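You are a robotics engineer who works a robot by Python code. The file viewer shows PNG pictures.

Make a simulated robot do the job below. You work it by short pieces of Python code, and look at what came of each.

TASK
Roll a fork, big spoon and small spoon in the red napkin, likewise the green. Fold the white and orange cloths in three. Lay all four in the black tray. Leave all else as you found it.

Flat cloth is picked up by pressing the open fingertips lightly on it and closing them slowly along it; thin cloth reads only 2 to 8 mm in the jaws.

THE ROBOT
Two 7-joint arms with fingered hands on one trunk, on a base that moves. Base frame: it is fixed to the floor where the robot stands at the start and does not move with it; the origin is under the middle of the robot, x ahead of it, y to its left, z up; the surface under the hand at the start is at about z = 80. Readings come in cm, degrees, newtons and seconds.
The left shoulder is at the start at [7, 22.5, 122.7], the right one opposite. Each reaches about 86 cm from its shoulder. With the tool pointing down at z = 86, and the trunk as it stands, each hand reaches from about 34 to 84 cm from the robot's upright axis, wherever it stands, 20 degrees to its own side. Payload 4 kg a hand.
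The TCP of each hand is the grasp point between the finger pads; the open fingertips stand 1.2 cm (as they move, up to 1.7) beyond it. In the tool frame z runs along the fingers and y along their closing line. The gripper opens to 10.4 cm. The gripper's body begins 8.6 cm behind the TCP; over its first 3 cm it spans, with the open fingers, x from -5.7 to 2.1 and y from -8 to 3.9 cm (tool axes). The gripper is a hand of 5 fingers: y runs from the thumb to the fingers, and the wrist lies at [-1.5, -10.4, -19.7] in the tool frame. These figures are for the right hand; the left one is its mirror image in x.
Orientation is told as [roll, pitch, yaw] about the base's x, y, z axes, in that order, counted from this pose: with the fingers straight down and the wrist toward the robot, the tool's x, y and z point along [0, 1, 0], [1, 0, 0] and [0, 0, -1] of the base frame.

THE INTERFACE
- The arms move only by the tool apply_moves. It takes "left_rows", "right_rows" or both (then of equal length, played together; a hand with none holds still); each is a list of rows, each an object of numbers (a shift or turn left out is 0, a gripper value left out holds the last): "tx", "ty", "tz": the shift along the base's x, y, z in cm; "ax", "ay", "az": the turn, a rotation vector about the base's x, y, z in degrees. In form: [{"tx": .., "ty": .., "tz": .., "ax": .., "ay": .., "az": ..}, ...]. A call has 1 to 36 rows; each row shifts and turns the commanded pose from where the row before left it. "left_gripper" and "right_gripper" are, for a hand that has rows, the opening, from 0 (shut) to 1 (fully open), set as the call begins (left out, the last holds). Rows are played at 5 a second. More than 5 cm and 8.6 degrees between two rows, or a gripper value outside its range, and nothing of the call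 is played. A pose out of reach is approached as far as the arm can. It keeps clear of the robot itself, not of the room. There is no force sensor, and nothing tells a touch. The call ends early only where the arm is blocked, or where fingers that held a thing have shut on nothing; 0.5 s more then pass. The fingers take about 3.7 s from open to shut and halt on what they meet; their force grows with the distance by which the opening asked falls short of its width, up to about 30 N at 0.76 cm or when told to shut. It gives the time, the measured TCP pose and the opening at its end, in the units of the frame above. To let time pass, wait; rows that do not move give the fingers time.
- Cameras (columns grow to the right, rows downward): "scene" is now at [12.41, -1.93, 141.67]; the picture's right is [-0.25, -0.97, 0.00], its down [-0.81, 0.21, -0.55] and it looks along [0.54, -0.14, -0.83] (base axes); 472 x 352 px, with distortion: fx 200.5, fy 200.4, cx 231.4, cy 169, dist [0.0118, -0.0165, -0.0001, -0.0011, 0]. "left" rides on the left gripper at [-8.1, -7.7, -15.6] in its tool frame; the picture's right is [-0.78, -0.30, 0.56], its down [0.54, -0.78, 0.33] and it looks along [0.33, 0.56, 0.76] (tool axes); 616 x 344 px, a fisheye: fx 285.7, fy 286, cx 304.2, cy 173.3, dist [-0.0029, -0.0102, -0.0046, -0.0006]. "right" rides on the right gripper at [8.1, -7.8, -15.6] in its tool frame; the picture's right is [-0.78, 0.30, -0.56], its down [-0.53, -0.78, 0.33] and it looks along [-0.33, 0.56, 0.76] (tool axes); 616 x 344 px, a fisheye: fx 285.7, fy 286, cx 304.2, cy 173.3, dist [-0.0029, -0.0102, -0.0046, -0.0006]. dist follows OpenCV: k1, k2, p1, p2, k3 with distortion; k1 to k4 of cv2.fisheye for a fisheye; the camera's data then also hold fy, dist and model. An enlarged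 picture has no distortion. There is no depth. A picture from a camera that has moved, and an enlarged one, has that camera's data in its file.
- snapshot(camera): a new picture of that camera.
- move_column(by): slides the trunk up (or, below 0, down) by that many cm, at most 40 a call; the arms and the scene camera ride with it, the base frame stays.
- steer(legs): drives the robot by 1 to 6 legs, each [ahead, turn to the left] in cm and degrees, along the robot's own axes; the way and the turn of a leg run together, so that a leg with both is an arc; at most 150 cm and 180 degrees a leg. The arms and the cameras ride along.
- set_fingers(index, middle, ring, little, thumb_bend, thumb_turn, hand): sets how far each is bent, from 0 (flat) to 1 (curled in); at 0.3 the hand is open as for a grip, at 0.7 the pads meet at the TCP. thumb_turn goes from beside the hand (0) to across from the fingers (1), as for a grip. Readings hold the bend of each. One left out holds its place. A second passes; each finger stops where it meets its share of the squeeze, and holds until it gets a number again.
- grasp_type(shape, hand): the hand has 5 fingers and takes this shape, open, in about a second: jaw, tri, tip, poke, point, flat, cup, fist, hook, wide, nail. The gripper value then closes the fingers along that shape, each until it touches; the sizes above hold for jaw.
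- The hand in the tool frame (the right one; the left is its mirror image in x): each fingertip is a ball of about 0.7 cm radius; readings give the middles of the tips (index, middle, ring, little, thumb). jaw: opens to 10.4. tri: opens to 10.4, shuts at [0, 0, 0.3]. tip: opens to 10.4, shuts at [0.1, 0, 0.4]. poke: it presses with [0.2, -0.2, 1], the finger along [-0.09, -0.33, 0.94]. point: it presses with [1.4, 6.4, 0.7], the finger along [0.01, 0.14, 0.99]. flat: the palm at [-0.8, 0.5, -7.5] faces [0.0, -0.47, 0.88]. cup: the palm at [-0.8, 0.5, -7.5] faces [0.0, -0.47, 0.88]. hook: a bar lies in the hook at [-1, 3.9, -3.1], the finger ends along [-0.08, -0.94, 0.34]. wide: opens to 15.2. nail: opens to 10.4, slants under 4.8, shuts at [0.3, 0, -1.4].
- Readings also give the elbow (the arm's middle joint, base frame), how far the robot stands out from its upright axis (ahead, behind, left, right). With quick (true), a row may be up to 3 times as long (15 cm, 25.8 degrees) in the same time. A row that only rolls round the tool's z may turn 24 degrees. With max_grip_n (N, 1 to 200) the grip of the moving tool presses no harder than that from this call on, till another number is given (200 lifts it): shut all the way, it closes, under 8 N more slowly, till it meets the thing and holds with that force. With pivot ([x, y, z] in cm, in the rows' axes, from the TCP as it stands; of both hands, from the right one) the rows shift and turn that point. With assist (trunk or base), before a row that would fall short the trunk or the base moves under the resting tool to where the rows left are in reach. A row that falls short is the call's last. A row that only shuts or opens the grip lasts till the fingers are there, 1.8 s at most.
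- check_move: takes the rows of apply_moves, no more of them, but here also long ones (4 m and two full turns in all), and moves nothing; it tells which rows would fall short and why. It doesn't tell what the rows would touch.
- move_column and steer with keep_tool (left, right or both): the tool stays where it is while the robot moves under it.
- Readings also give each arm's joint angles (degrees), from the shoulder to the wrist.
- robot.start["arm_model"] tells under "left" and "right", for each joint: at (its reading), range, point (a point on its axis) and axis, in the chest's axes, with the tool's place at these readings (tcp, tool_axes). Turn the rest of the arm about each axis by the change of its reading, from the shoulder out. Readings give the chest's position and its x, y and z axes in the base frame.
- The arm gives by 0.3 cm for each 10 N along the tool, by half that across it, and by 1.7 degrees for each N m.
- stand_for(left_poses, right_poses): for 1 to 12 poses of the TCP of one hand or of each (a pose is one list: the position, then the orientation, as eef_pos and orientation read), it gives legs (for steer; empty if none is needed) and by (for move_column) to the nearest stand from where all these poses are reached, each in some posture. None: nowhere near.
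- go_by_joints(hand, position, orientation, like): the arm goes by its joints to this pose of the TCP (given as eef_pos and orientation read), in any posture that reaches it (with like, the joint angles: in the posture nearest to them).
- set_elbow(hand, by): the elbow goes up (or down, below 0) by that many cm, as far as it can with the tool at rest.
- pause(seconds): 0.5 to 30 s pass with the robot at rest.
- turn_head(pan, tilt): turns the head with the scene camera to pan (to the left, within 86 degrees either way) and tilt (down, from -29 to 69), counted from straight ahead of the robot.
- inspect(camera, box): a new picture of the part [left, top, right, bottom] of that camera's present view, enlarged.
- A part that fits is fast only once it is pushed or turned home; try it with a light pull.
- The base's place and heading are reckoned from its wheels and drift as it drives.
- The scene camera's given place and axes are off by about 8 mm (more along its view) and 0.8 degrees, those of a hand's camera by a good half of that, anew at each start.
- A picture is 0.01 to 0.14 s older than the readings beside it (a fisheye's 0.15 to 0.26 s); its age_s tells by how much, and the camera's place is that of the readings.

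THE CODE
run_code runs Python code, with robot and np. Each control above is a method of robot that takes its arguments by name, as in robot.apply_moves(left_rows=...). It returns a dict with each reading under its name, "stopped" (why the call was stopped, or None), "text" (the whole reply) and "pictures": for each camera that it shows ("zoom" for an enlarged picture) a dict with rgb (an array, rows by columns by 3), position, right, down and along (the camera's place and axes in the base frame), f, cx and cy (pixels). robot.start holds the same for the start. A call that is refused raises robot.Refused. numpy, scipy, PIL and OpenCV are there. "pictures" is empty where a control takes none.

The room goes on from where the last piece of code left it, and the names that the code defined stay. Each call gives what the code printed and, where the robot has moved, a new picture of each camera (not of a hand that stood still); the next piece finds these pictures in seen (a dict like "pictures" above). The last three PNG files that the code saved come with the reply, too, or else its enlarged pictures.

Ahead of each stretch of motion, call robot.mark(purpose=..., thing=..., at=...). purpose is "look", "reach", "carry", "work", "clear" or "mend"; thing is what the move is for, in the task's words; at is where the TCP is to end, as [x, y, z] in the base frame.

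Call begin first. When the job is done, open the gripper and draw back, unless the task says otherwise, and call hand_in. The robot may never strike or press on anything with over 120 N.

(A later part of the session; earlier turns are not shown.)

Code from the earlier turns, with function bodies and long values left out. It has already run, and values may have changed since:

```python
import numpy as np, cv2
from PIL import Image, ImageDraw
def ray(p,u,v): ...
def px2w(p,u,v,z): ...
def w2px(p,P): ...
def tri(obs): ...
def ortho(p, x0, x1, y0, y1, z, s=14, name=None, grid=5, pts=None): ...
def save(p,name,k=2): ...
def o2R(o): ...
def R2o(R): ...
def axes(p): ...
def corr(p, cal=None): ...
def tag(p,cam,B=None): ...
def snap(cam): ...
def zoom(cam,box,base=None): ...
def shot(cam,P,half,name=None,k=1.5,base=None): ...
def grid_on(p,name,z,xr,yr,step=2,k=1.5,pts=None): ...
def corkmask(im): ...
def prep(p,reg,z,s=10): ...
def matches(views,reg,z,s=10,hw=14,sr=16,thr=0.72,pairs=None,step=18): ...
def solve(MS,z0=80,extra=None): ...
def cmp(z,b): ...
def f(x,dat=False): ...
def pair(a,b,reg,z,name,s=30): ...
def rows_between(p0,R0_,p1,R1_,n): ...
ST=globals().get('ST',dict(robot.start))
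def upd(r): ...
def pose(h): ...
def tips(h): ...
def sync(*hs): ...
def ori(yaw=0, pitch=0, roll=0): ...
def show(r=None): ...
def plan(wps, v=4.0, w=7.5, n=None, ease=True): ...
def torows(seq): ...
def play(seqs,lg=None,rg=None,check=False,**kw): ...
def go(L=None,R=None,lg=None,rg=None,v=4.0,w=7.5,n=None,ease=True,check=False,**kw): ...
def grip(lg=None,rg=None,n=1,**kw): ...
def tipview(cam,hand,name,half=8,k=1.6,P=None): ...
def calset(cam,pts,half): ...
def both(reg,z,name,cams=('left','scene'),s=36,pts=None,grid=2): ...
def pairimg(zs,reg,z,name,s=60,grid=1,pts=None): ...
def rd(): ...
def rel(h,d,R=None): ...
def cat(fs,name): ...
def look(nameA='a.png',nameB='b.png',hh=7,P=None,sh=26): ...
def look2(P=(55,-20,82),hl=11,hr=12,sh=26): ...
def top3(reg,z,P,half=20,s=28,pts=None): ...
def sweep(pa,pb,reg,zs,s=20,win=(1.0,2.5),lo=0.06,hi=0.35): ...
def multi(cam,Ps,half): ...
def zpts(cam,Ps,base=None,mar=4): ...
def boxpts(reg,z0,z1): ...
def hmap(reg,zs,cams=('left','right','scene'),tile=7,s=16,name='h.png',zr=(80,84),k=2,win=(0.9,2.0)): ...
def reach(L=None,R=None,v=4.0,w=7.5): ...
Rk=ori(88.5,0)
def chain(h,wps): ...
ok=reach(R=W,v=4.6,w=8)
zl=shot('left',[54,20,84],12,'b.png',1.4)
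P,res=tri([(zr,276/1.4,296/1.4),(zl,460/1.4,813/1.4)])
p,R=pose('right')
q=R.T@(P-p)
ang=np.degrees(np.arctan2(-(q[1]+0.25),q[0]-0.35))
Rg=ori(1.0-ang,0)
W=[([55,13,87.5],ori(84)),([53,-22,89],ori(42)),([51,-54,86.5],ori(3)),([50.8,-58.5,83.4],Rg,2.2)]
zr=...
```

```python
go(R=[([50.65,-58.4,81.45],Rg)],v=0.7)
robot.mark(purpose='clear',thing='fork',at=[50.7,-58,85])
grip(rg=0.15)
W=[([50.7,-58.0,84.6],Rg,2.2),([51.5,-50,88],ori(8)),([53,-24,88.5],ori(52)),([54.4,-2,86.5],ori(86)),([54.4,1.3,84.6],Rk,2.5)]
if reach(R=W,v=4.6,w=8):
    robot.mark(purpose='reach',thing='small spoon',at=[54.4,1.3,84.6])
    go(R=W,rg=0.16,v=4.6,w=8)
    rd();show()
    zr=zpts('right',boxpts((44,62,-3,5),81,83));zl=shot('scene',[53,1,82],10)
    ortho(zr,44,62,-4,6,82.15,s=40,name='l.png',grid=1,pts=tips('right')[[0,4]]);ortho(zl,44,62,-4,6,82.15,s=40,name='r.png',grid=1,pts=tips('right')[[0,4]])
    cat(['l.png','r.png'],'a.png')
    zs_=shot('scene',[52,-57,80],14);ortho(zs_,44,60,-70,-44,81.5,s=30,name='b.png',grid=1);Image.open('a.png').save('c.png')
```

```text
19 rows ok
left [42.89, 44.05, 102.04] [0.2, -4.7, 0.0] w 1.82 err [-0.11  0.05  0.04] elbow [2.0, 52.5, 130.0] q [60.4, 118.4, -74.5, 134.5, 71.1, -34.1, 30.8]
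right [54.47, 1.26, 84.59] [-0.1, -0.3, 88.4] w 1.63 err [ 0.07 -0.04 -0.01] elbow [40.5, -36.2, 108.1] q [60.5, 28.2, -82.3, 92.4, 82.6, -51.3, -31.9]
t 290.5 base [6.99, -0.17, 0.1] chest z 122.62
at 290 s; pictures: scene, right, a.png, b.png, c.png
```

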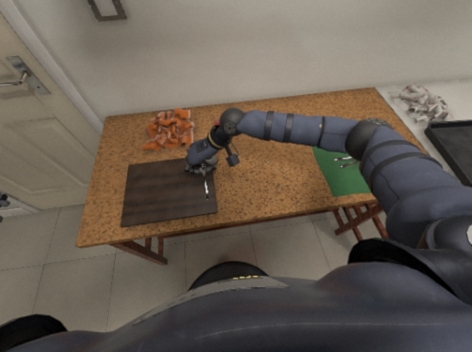

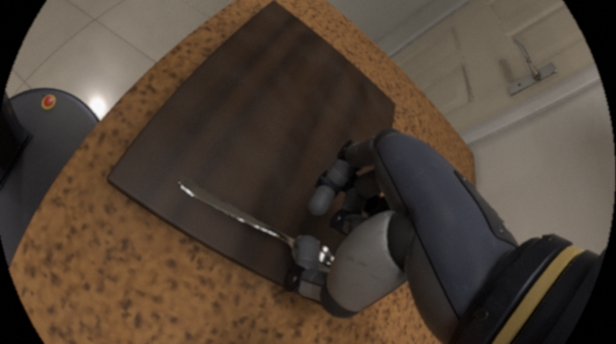

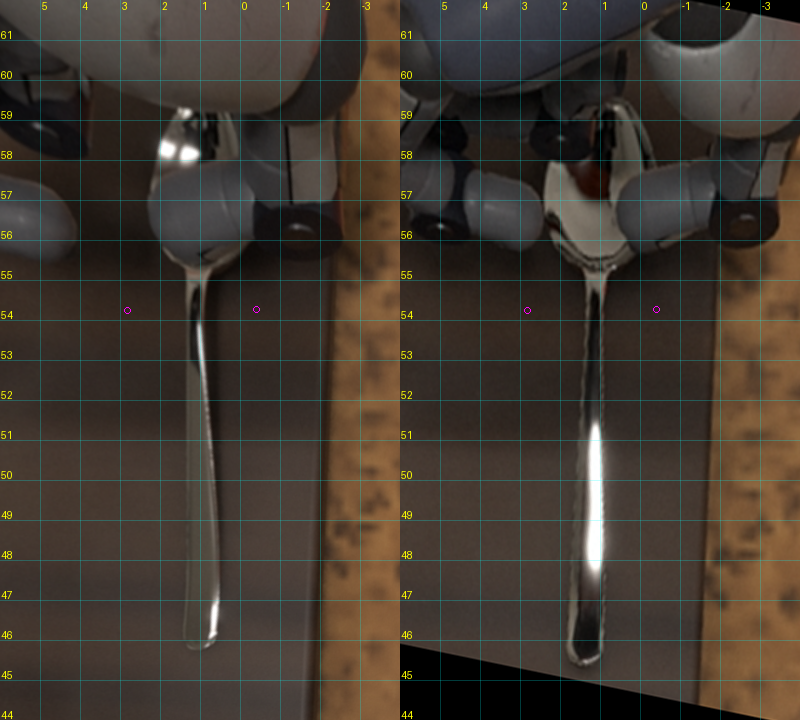

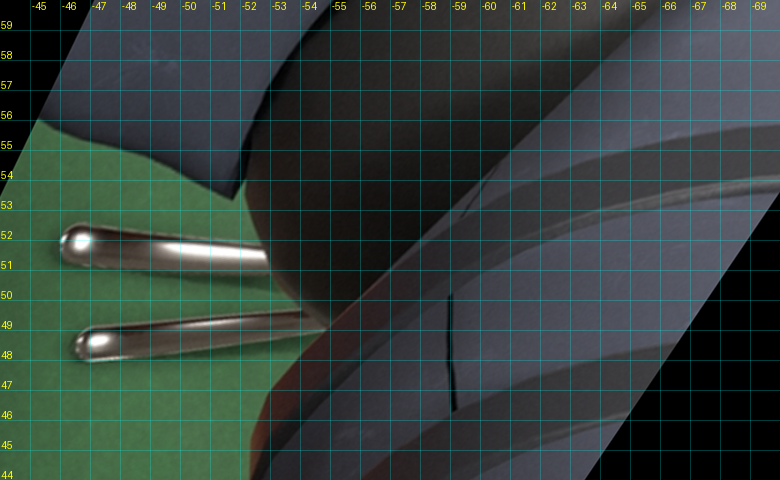

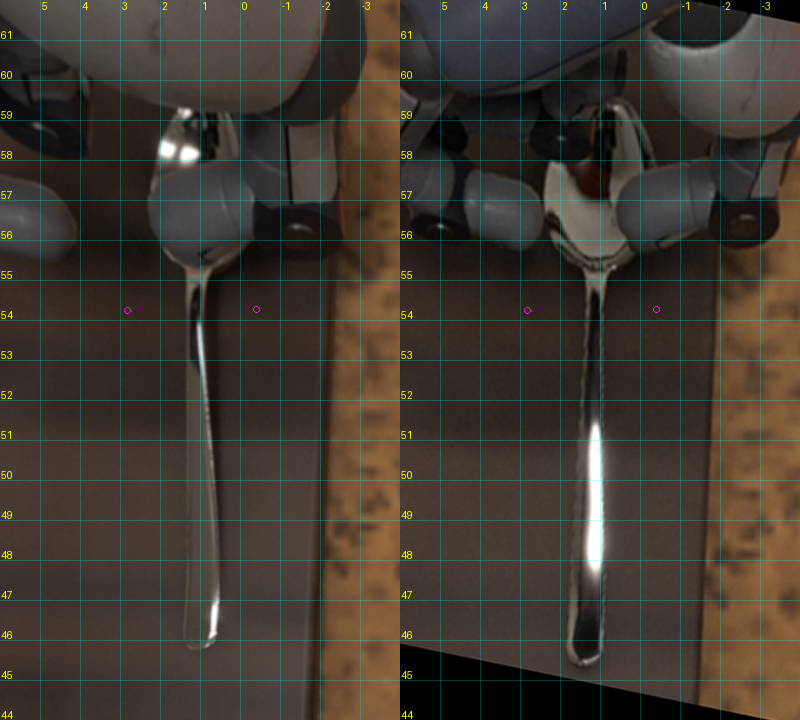

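```python
robot.mark(purpose='reach',thing='small spoon',at=[54.3,1.33,80.98])
go(R=[([54.3,1.33,82.6],Rk),([54.3,1.33,80.98],Rk)],v=1.3)
grip(rg=0,max_grip_n=5)
show();print(tips('right')[[0,4]].round(2))
robot.mark(purpose='carry',thing='small spoon',at=[52,-54,83])
go(R=[([54.3,1.33,84.2],Rk)],v=0.8,ease=False)
rd();show()
zr=zpts('right',boxpts((44,62,-3,5),81,86));save(zr,'a.png',1.2)
zl=shot('left',[52,1,84],10,'b.png',1.2)
```

```text
left [42.89, 44.05, 102.04] [0.2, -4.7, 0.0] w 1.82 err [-0.11  0.05  0.04] elbow [2.0, 52.5, 130.0] q [60.4, 118.4, -74.5, 134.5, 71.1, -34.2, 30.8]
right [54.4, 1.28, 80.97] [-0.2, -0.3, 88.4] w 0.1 err [ 0.1  -0.05 -0.01] elbow [39.8, -35.5, 106.4] q [57.2, 26.9, -83.0, 88.5, 81.6, -48.6, -35.4]
t 293.0 base [6.99, -0.17, 0.1] chest z 122.62
[[53.91  1.83 82.42]
 [54.1   0.18 82.59]]
left [42.9, 44.05, 102.04] [0.2, -4.7, 0.0] w 1.82 err [-0.1   0.05  0.04] elbow [2.0, 52.5, 130.0] q [60.4, 118.4, -74.5, 134.5, 71.1, -34.2, 30.8]
right [54.41, 1.3, 84.19] [-0.2, -0.3, 88.4] w 0.0 err [ 0.11 -0.03 -0.01] elbow [40.3, -36.1, 107.7] q [59.6, 28.1, -81.7, 92.2, 81.8, -51.4, -32.1]
t 294.5 base [6.99, -0.17, 0.1] chest z 122.62
at 295 s; pictures: scene, right, a.png, b.png
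```

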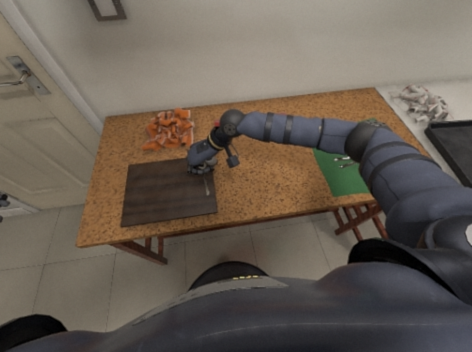

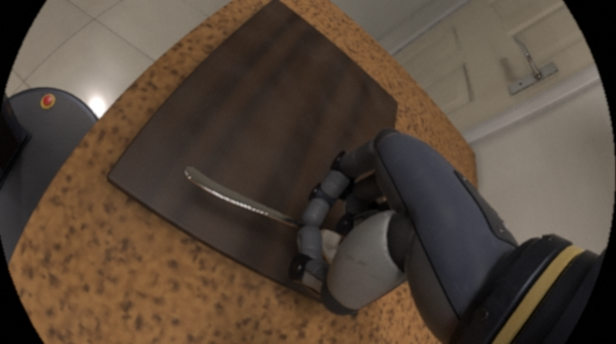

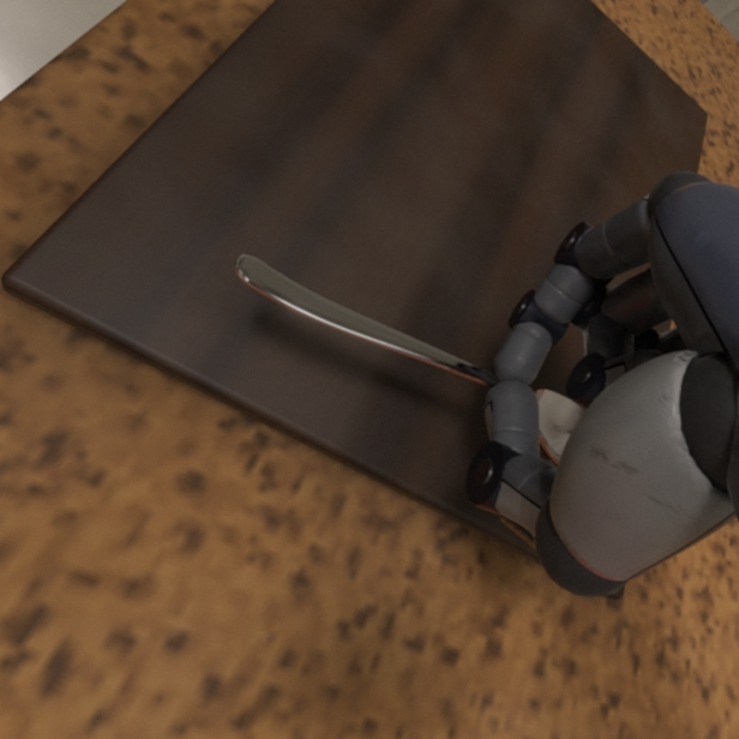

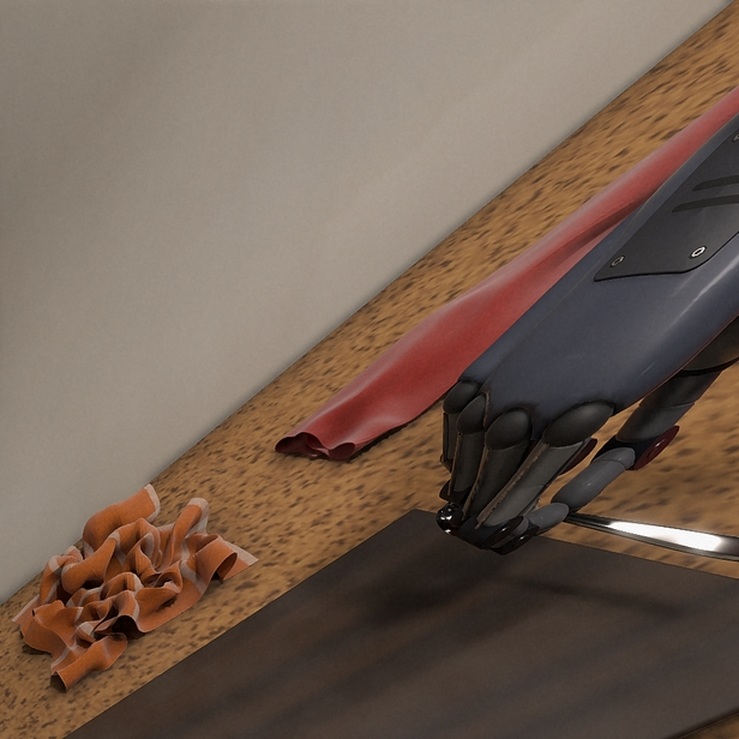

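```python
z1=shot('left',[76,-7,81.5],5.5,'a.png',1.5)
Rg=ori(-3,0)
W=[([54.2,-6,87],ori(78)),([52.5,-30,88],ori(36)),([51,-50,86],ori(1)),([50.8,-54.6,84],Rg,2.2)]
if reach(R=W,v=4.2):
    go(R=W,v=4.2)
    rd();show()
    zr=zpts('right',boxpts((46,57,-68,-43),80,84));zs_=shot('scene',[52,-57,81],14)
    save(zs_,'b.png',1.7)
    ortho(zr,44,58,-70,-42,81.3,s=30,name='l.png',grid=1,pts=tips('right')[[0,4]]);ortho(zs_,44,58,-70,-42,81.3,s=30,name='r.png',grid=1)
    I=Image.new('RGB',(840,840));I.paste(Image.open('l.png'),(0,0));I.paste(Image.open('r.png'),(0,420));I.save('c.png')
    for f in('a.png','b.png','c.png'): Image.open(f).copy().save('o'+f)
```

```text
16 rows ok
left [42.89, 44.03, 102.06] [0.2, -4.7, 0.0] w 1.82 err [-0.11  0.03  0.06] elbow [2.0, 52.5, 130.0] q [60.4, 118.4, -74.4, 134.5, 71.2, -34.2, 30.8]
right [50.82, -54.69, 83.93] [-0.3, 0.0, -2.9] w 0.0 err [ 0.02 -0.09 -0.07] elbow [15.3, -55.5, 122.1] q [39.8, 91.6, -76.2, 94.9, 72.4, -17.5, 20.5]
t 298.1 base [6.99, -0.17, 0.1] chest z 122.6
at 298 s; pictures: scene, right, oa.png, ob.png, oc.png
```

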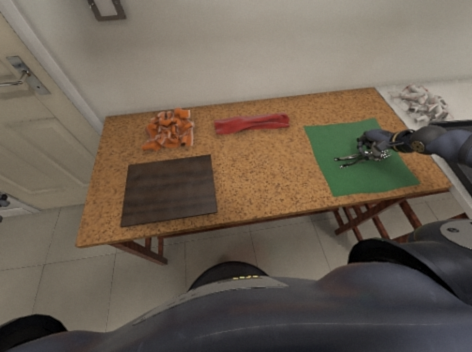

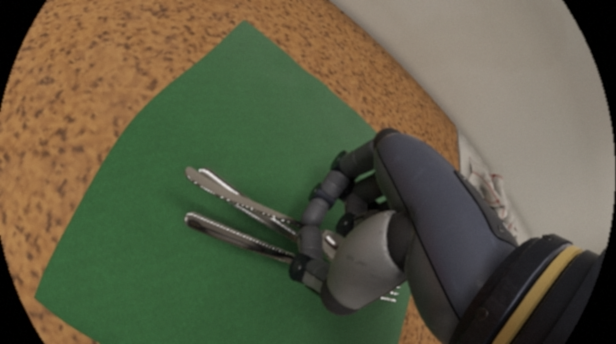

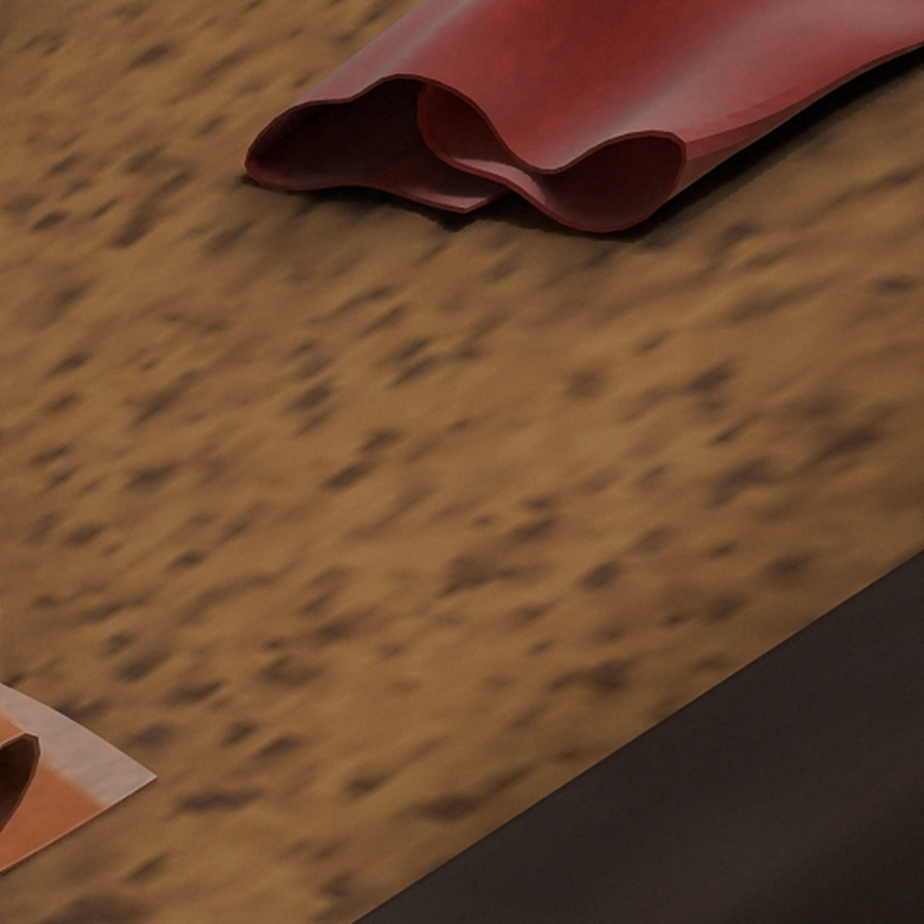

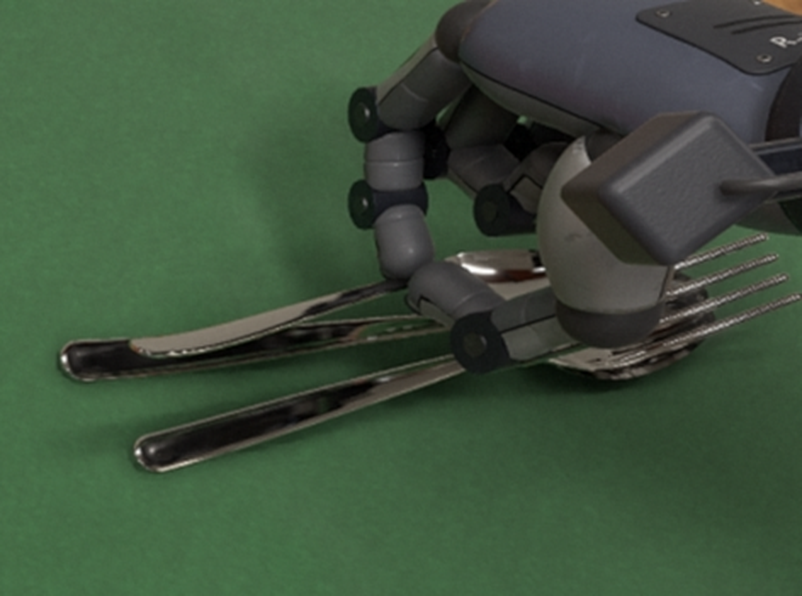

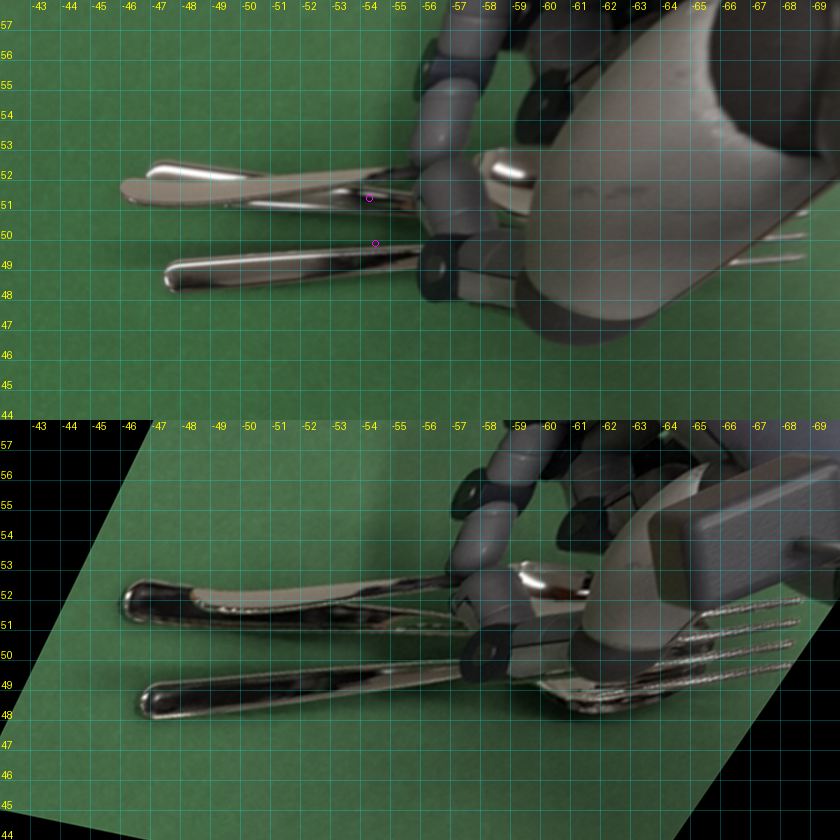

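```python
go(R=[([50.55,-54.1,82.3],Rg)],v=0.7)
robot.mark(purpose='clear',thing='small spoon',at=[48,-52,92])
grip(rg=0.15)
go(R=[([50.55,-53.9,85.5],Rg,2.2),([46,-49,95],ori(-3,-5))],v=4)
rd();show()
zr=zpts('right',boxpts((46,57,-68,-44),80,84));zs_=shot('scene',[52,-57,81],14)
save(zs_,'b.png',1.5);save(zr,'a.png',1.3)
print(ST.keys())
print({k:v for k,v in ST.items() if 'stands' in k or 'out' in k})
```

```text
left [42.89, 44.02, 102.05] [0.2, -4.7, 0.0] w 1.82 err [-0.11  0.02  0.05] elbow [2.0, 52.5, 130.0] q [60.3, 118.4, -74.4, 134.5, 71.1, -34.1, 30.8]
right [46.03, -49.07, 94.96] [-0.2, -5.0, -3.1] w 1.6 err [ 0.03 -0.07 -0.04] elbow [7.0, -54.1, 128.8] q [51.7, 110.1, -79.9, 121.3, 57.8, -23.0, 39.5]
t 302.2 base [6.99, -0.17, 0.1] chest z 122.61
dict_keys(['stopped', 'text', 't', 'left_eef_pos', 'left_orientation', 'left_gripper_width', 'left_shape', 'left_bend', 'left_fingertips', 'left_joint angles', 'left_elbow', 'right_eef_pos', 'right_orientation', 'right_gripper_width', 'right_shape', 'right_bend', 'right_fingertips', 'right_joint angles', 'right_elbow', 'trunk travel left (down, up)', 'robot x, y, heading', 'stands out', 'chest position', 'chest axes', 'head pan, tilt', 'pictures', 'arm_model', "left joints allow a turn about the tool's z of", "right joints allow a turn about the tool's z of", 'taken', 'left hand out of reach, approached as far as the arm can', 'stopped in row 6 (left hand)'])
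{'stands out': [44.0, 27.0, 59.0, 60.0], "left joints allow a turn about the tool's z of": [0.0, -90.0], "right joints allow a turn about the tool's z of": [140.0, 0.0], 'left hand out of reach, approached as far as the arm can': "row 18 (row 18: the arm would meet the robot's body; short by 0.3 cm and 1.0 degrees)"}
at 302 s; pictures: scene, right, b.png, a.png
```

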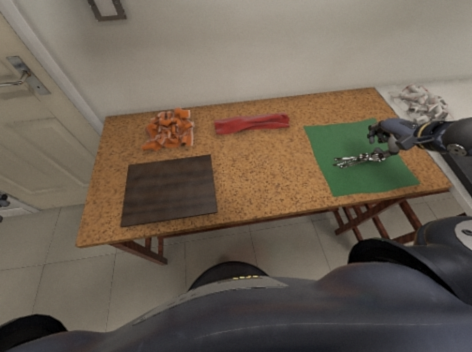

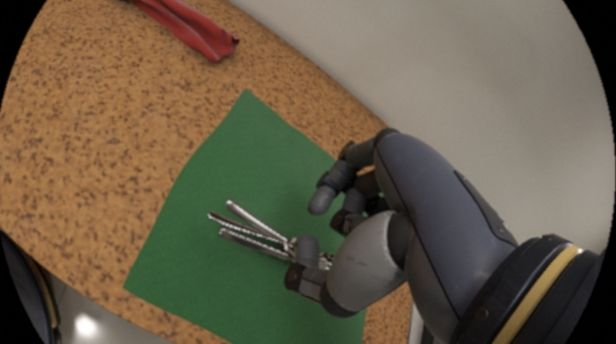

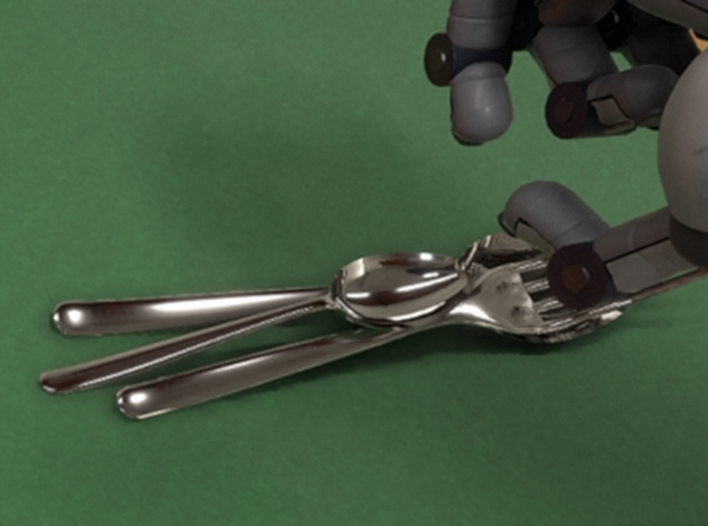

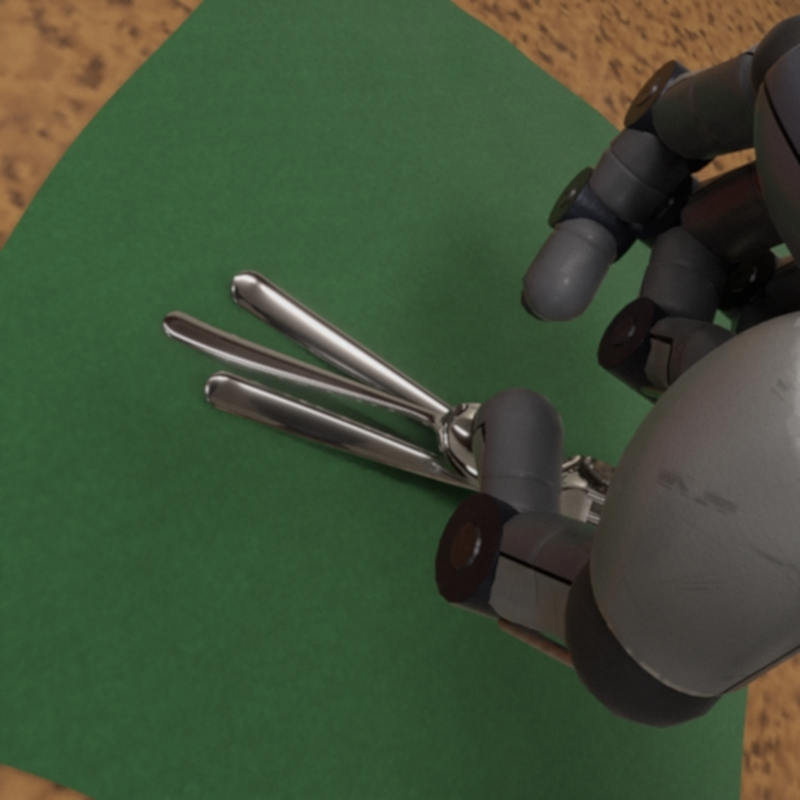

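```python
robot.mark(purpose='look',thing='green napkin',at=list(pose('right')[0].round(1)))
upd(robot.turn_head(pan=-86,tilt=42))
s=snap('scene');save(s,'a.png',2.4)
ortho(s,-100,60,-200,0,0,s=4,name='b.png',grid=20)
```

```text
at 304 s; pictures: scene, a.png, b.png
```

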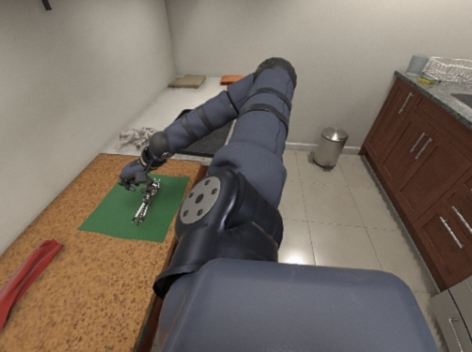

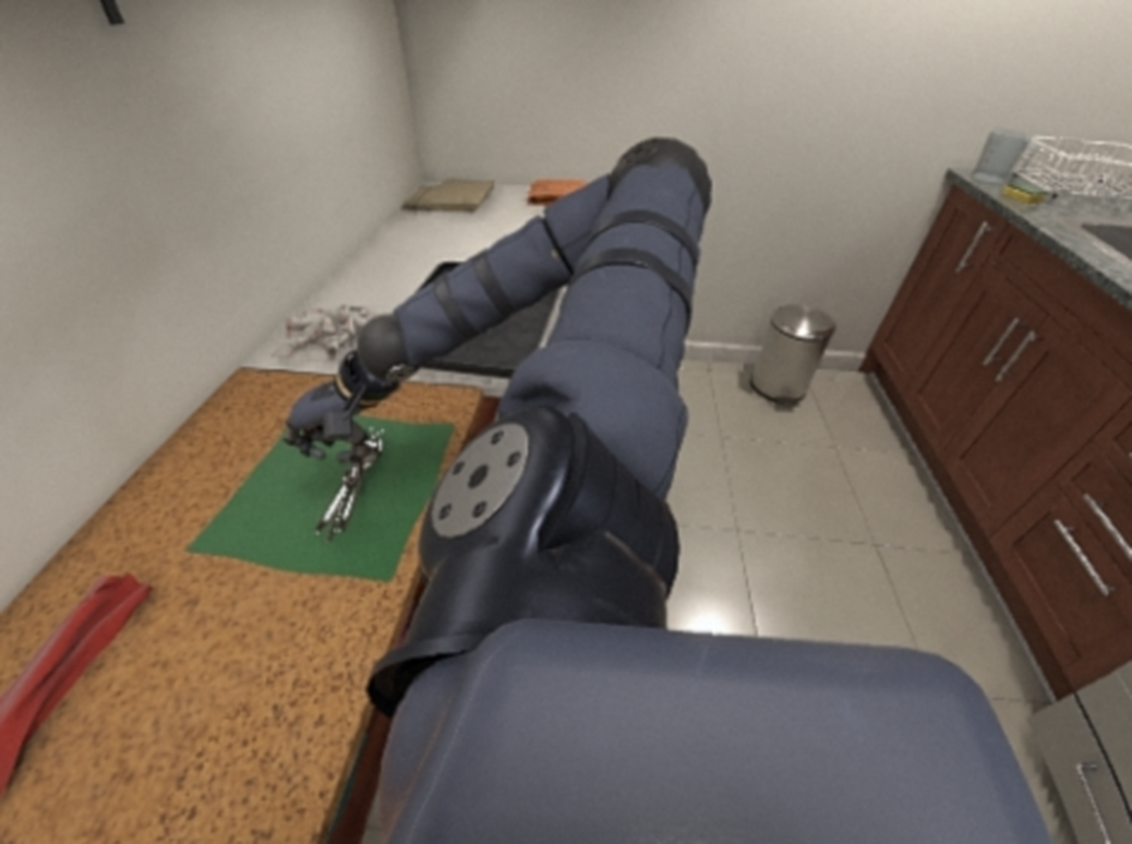

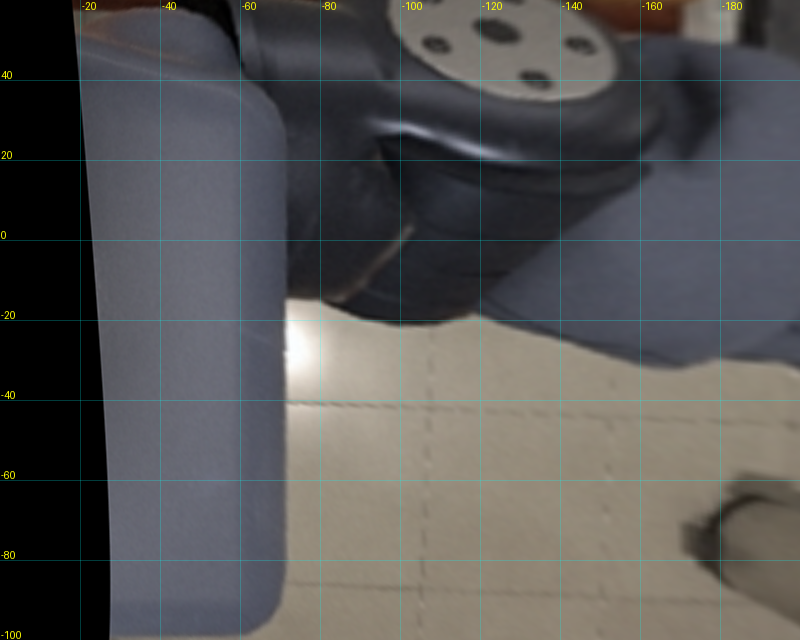

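```python
d=ray(s,46,9);print('bracket',s['position']+d*(88-s['position'][0])/d[0])
Rn=ori(0,0)
Lw=[([47,13,96],Rn)];Rw=[([47,-13,96],Rn)]
if reach(Lw,Rw,4.6):
    robot.mark(purpose='reach',thing='green napkin',at=[43,-69,96])
    go(L=Lw,R=Rw,lg=0.31,v=4.6)
    upd(robot.grasp_type(shape='jaw',hand='right'))
    show();print(ST['stands out'])
```

```text
bracket [ 88.         -95.68938137 139.41377628]
9 rows left hand would fall short: row 3, 4, 5, 6, 7, 8, 9 (row 3: joint 4 at its end (1 is at the shoulder); short by 1.1 cm and 0.0 degrees; another posture of the arm reaches the last pose; with assist the robot looks for a place from which the rows are in reach)
right hand would fall short: row 6, 7, 8 (row 6: joint 4 at its end (1 is at the shoulder); short by 3.4 cm and 0.0 degrees; another posture of the arm reaches the last pose; with assist the robot looks for a place from which the rows are in reach)
left fingertips at the last pose, as now bent (base frame): [[48.5, 12.4, 95.6], [48.5, 14.1, 95.6], [48.5, 15.8, 96.0], [48.7, 17.3, 97.2], [45.2, 13.0, 95.7]]
right fingertips at the last pose, as now bent (base frame): [[48.6, -12.7, 97.3], [46.8, -13.8, 100.6], [46.4, -15.5, 101.4], [46.2, -16.6, 102.1], [45.6, -12.7, 97.4]]
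at 304 s; pictures: scene
```

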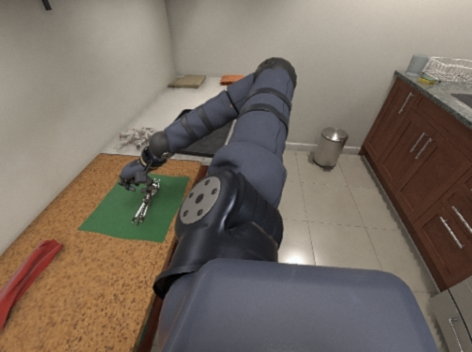

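```python
Lw=[([52,13,92],Rn)];Rw=[([52,-13,92],Rn)]
if reach(Lw,Rw,4.6):
    robot.mark(purpose='reach',thing='green napkin',at=[45,-71,92])
    go(L=Lw,R=Rw,lg=0.31,v=4.6)
    upd(robot.grasp_type(shape='jaw',hand='right'))
    show();print(ST['stands out'])
    tgt=np.array([0.0,-53.3]);b=np.array(ST['robot x, y, heading']);dv=tgt-b[:2];hd=np.degrees(np.arctan2(dv[1],dv[0]))
    upd(robot.turn_head(pan=0,tilt=56))
    r=upd(robot.steer(legs=[[0,float(hd-b[2])],[float(np.linalg.norm(dv)),0],[0,float(-3-hd)]]));print(r['stopped'])
    sync();show()
    zg=shot('scene',[54,-56,80],26);ortho(zg,32,78,-80,-34,80.3,s=20,name='a.png',grid=2)
```

```text
9 rows ok
left [51.86, 12.99, 92.07] [0.1, 0.1, 0.2] w 3.11 err [-0.14 -0.01  0.07] elbow [35.3, 44.9, 110.7] q [60.2, 45.6, -80.8, 130.4, 29.7, -88.4, 81.6]
right [52.06, -13.06, 91.85] [-0.2, 0.0, 0.1] w 9.18 err [ 0.06 -0.06 -0.15] elbow [35.4, -45.0, 111.1] q [60.8, 46.6, -81.9, 130.3, 29.6, -87.3, 81.9]
t 307.2 base [7.0, -0.17, 0.1] chest z 122.55
[52.0, 27.0, 52.0, 52.0]
None
left [47.53, -42.99, 92.01] [0.1, 0.1, -4.1] w 3.11 err [0. 0. 0.] elbow [33.4, -10.0, 110.6] q [60.0, 45.6, -80.7, 130.3, 29.6, -88.4, 81.5]
right [45.78, -68.96, 91.91] [-0.2, 0.0, -4.2] w 10.17 err [0. 0. 0.] elbow [26.9, -99.6, 111.0] q [60.8, 46.5, -81.7, 130.3, 29.6, -87.5, 81.8]
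t 320.3 base [1.8, -52.46, -4.0] chest z 122.55
at 320 s; pictures: scene, right, left, a.png
```

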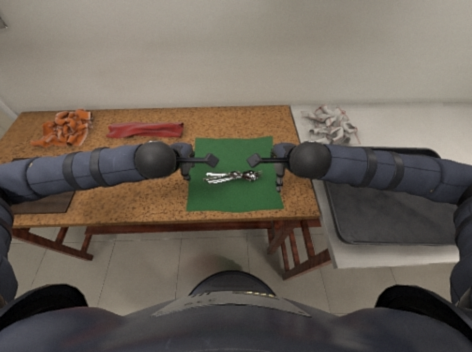

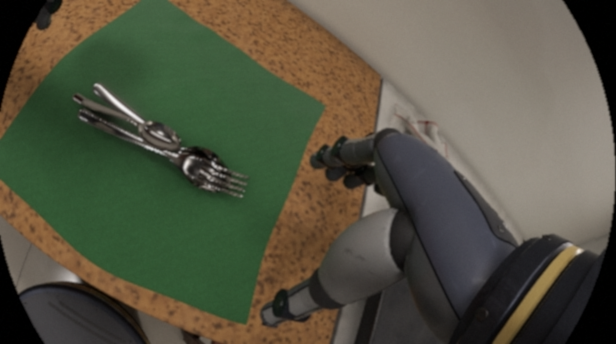

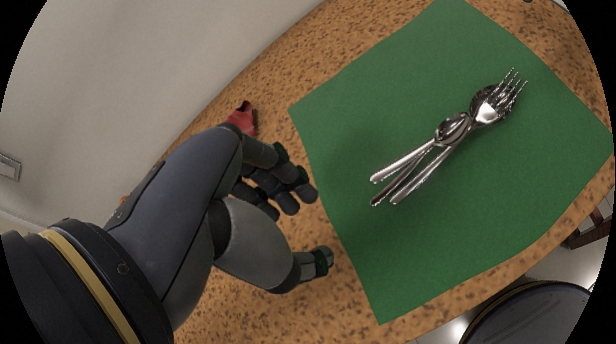

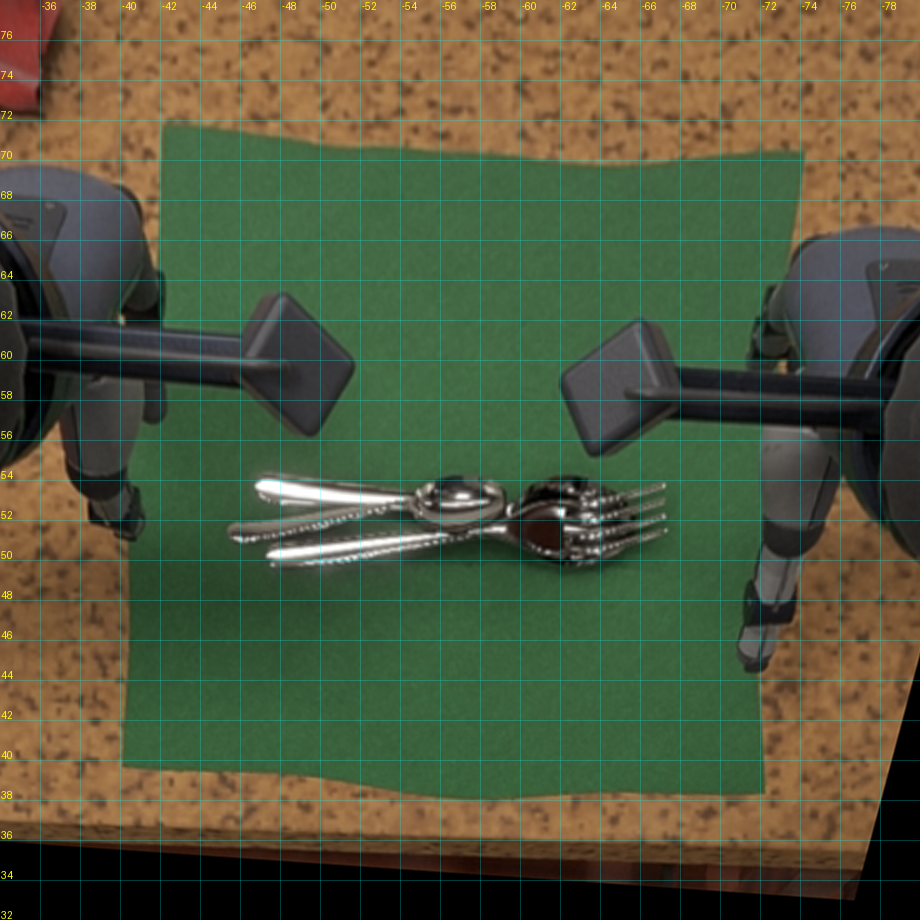

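```python
sl=snap('left');sr=snap('right')
ortho(sl,34,74,-58,-36,80.3,s=22,name='l.png',grid=2);ortho(sr,34,74,-76,-54,80.3,s=22,name='r.png',grid=2)
cat(['l.png','r.png'],'a.png')
zl=zpts('left',boxpts((48,56,-68,-44),80,83),sl);zr=zpts('right',boxpts((48,56,-68,-44),80,83),sr)
ortho(zl,46,57,-70,-43,81.3,s=34,name='l.png',grid=1);ortho(zr,46,57,-70,-43,81.3,s=34,name='r.png',grid=1)
def vcat(fs,name):
    ims=[Image.open(f) if isinstance(f,str) else f for f in fs];I=Image.new('RGB',(max(i.width for i in ims),sum(i.height for i in ims)));y=0
    for i in ims: I.paste(i,(0,y));y+=i.height
    I.save(name)
vcat(['l.png','r.png'],'b.png')
def out(*fs):
    for i,f in enumerate(fs): Image.open(f).copy().save('o%d.png'%i)
z3=shot('left',[75,-36,81.5],5,'c.png',1.2)
out('a.png','b.png','c.png')
```

```text
at 320 s; pictures: o0.png, o1.png, o2.png
```

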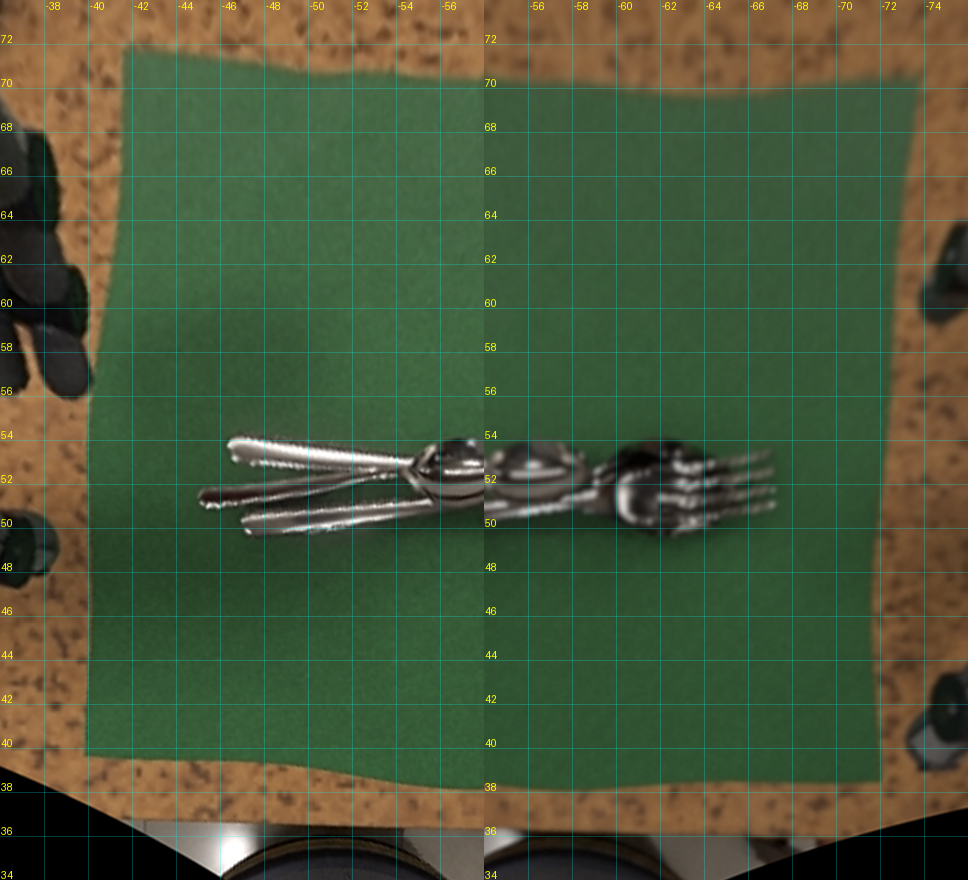

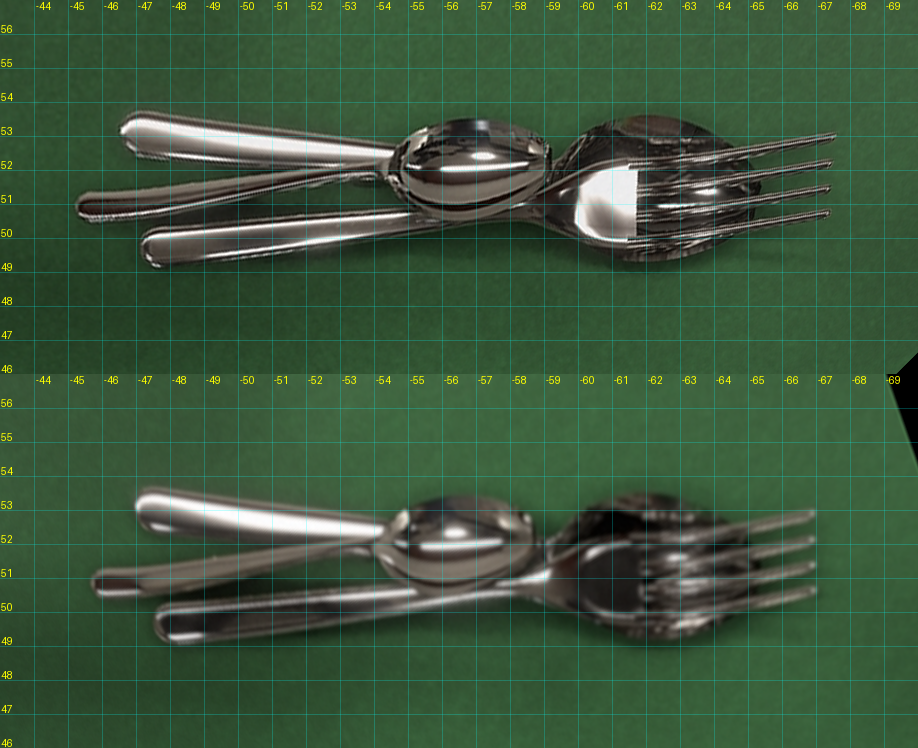

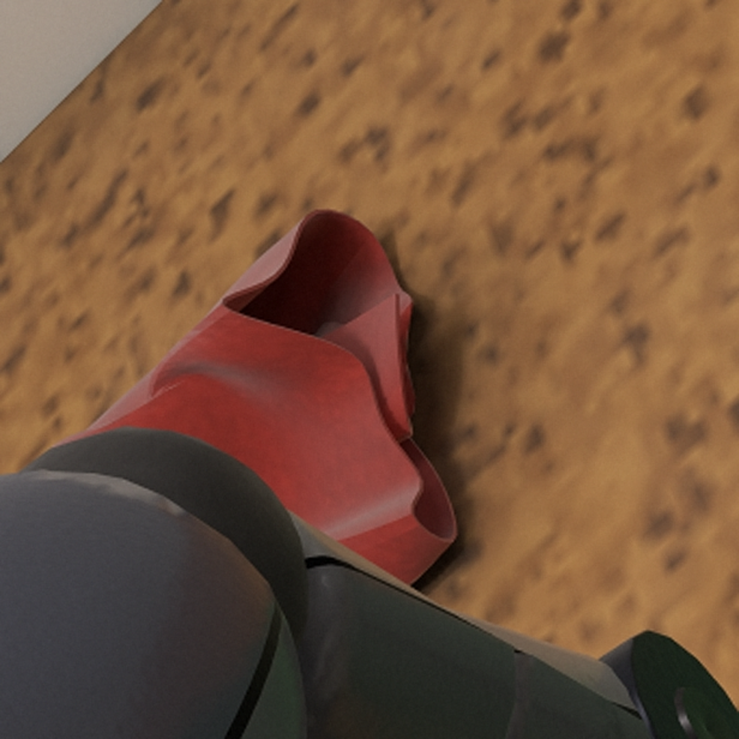

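```python
Rn=ori(-2.5,0.4)
Lw=[([42.6,-42.6,83],Rn),([42.6,-42.6,80.9],Rn,1.0)];Rw=[([41.45,-69.3,83],Rn),([41.45,-69.3,80.9],Rn,1.0)]
L2=[([44,-42.5,84.5],ori(-2.5,4)),([48,-42.6,87],ori(-2.5,12)),([53,-42.8,86.3],ori(-2.5,20)),([56.2,-42.9,83.2],ori(-2.5,25))]
R2=[([43,-69.5,84.5],ori(-2.5,4)),([47.3,-69.7,87],ori(-2.5,12)),([52.5,-69.9,86.3],ori(-2.5,20)),([55.8,-70,83.2],ori(-2.5,25))]
if reach(Lw+L2,Rw+R2,3):
    robot.mark(purpose='reach',thing='green napkin',at=[42.6,-42.6,80.9])
    go(L=Lw,R=Rw,lg=0.33,rg=0.33,v=1.3)
    show();print(tips('left').round(2),tips('right').round(2))
    _=look()
```

```text
13 rows ok
left [42.63, -42.65, 81.19] [0.1, 0.1, -2.6] w 3.42 err [ 0.03 -0.05  0.29] elbow [30.0, -10.1, 105.5] q [46.4, 45.0, -90.3, 126.5, 9.4, -82.6, 90.0]
right [41.47, -69.33, 81.22] [-0.2, 0.2, -2.8] w 3.55 err [ 0.02 -0.03  0.32] elbow [23.1, -99.81, 106.6] q [47.7, 47.5, -90.6, 126.0, 10.8, -77.9, 87.1]
t 323.1 base [1.8, -52.46, -4.0] chest z 122.62
[[ 45.08 -43.35  80.79]
 [ 45.07 -41.62  80.85]
 [ 45.27 -39.91  81.21]
 [ 45.53 -38.56  82.39]
 [ 40.14 -42.51  80.79]] [[ 43.91 -68.89  80.82]
 [ 43.79 -70.52  80.83]
 [ 43.86 -72.17  81.22]
 [ 43.96 -73.73  82.44]
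 [ 38.99 -69.11  80.9 ]]
at 323 s; pictures: scene, right, left, a.png, b.png
```

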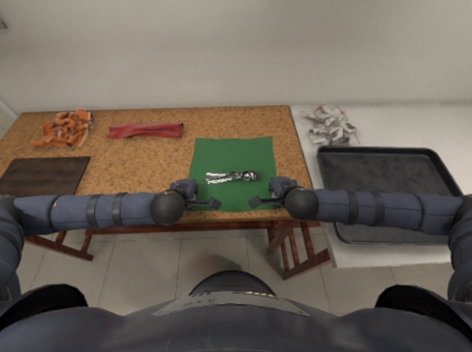

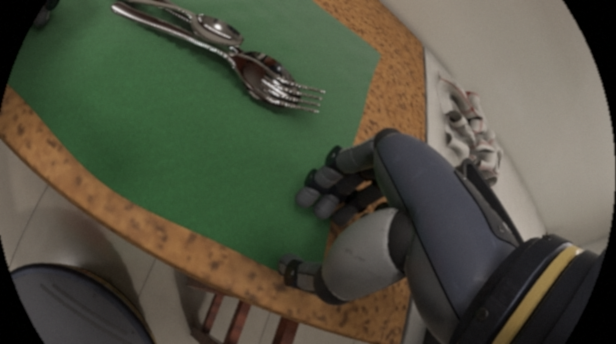

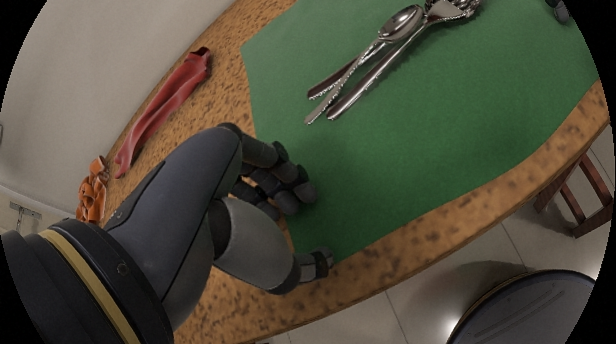

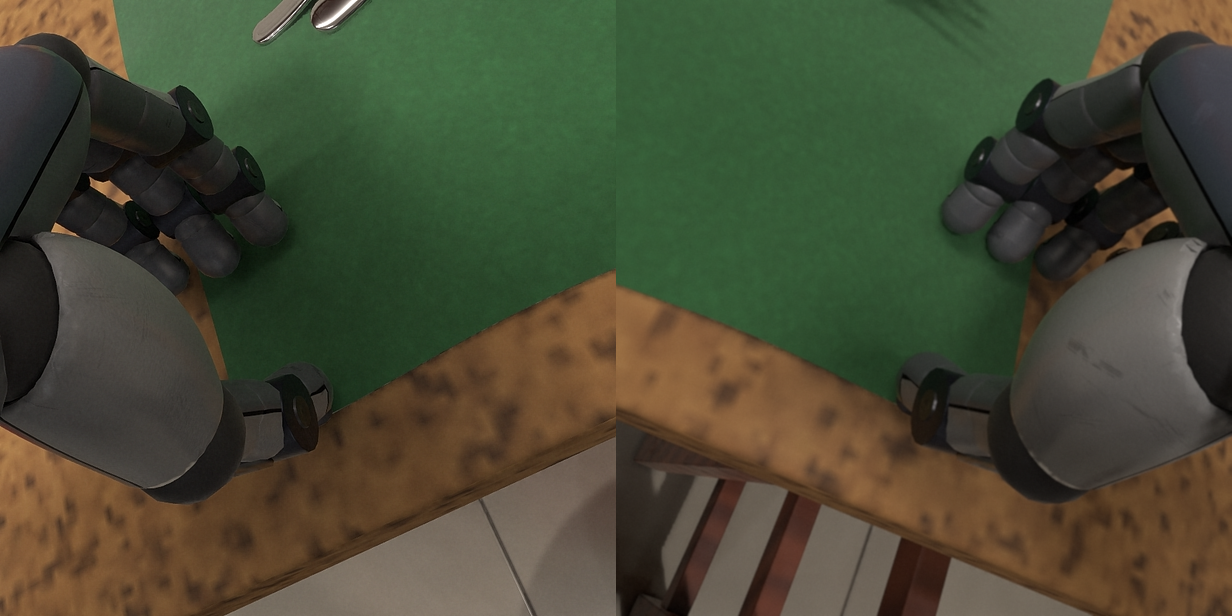

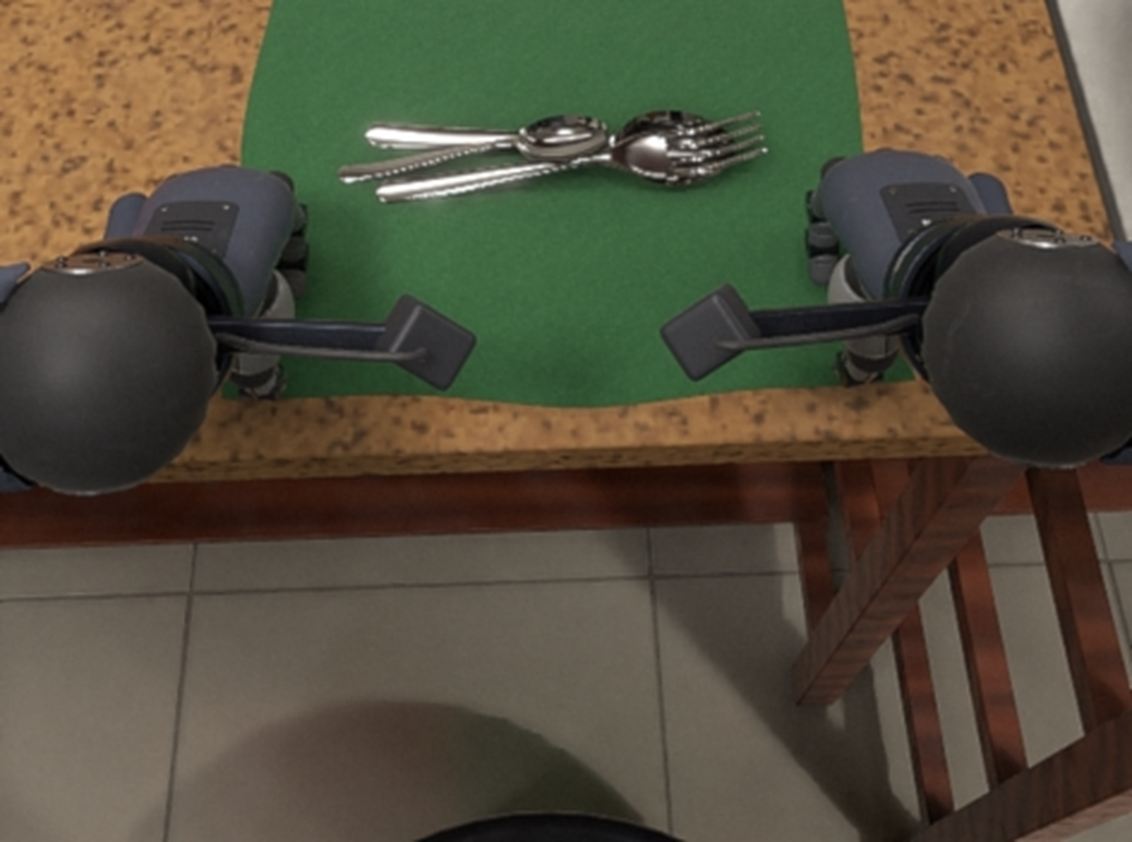

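```python
grip(0,0,max_grip_n=25)
robot.mark(purpose='work',thing='green napkin',at=[56.2,-42.9,83.2])
go(L=L2[:1],R=R2[:1],v=1.6)
rd();show();_=look()
```

```text
left [44.01, -42.57, 84.56] [0.0, 4.2, -2.4] w 0.0 err [ 0.01 -0.07  0.06] elbow [31.4, -9.9, 107.5] q [51.7, 45.6, -86.3, 127.6, 21.6, -84.4, 86.1]
right [42.97, -69.57, 84.56] [0.3, 3.9, -2.7] w 0.31 err [-0.03 -0.07  0.06] elbow [24.3, -100.1, 108.5] q [52.6, 48.1, -86.3, 126.8, 22.8, -79.5, 82.3]
t 327.0 base [1.8, -52.46, -4.0] chest z 122.63
at 328 s; pictures: scene, right, left, a.png, b.png
```

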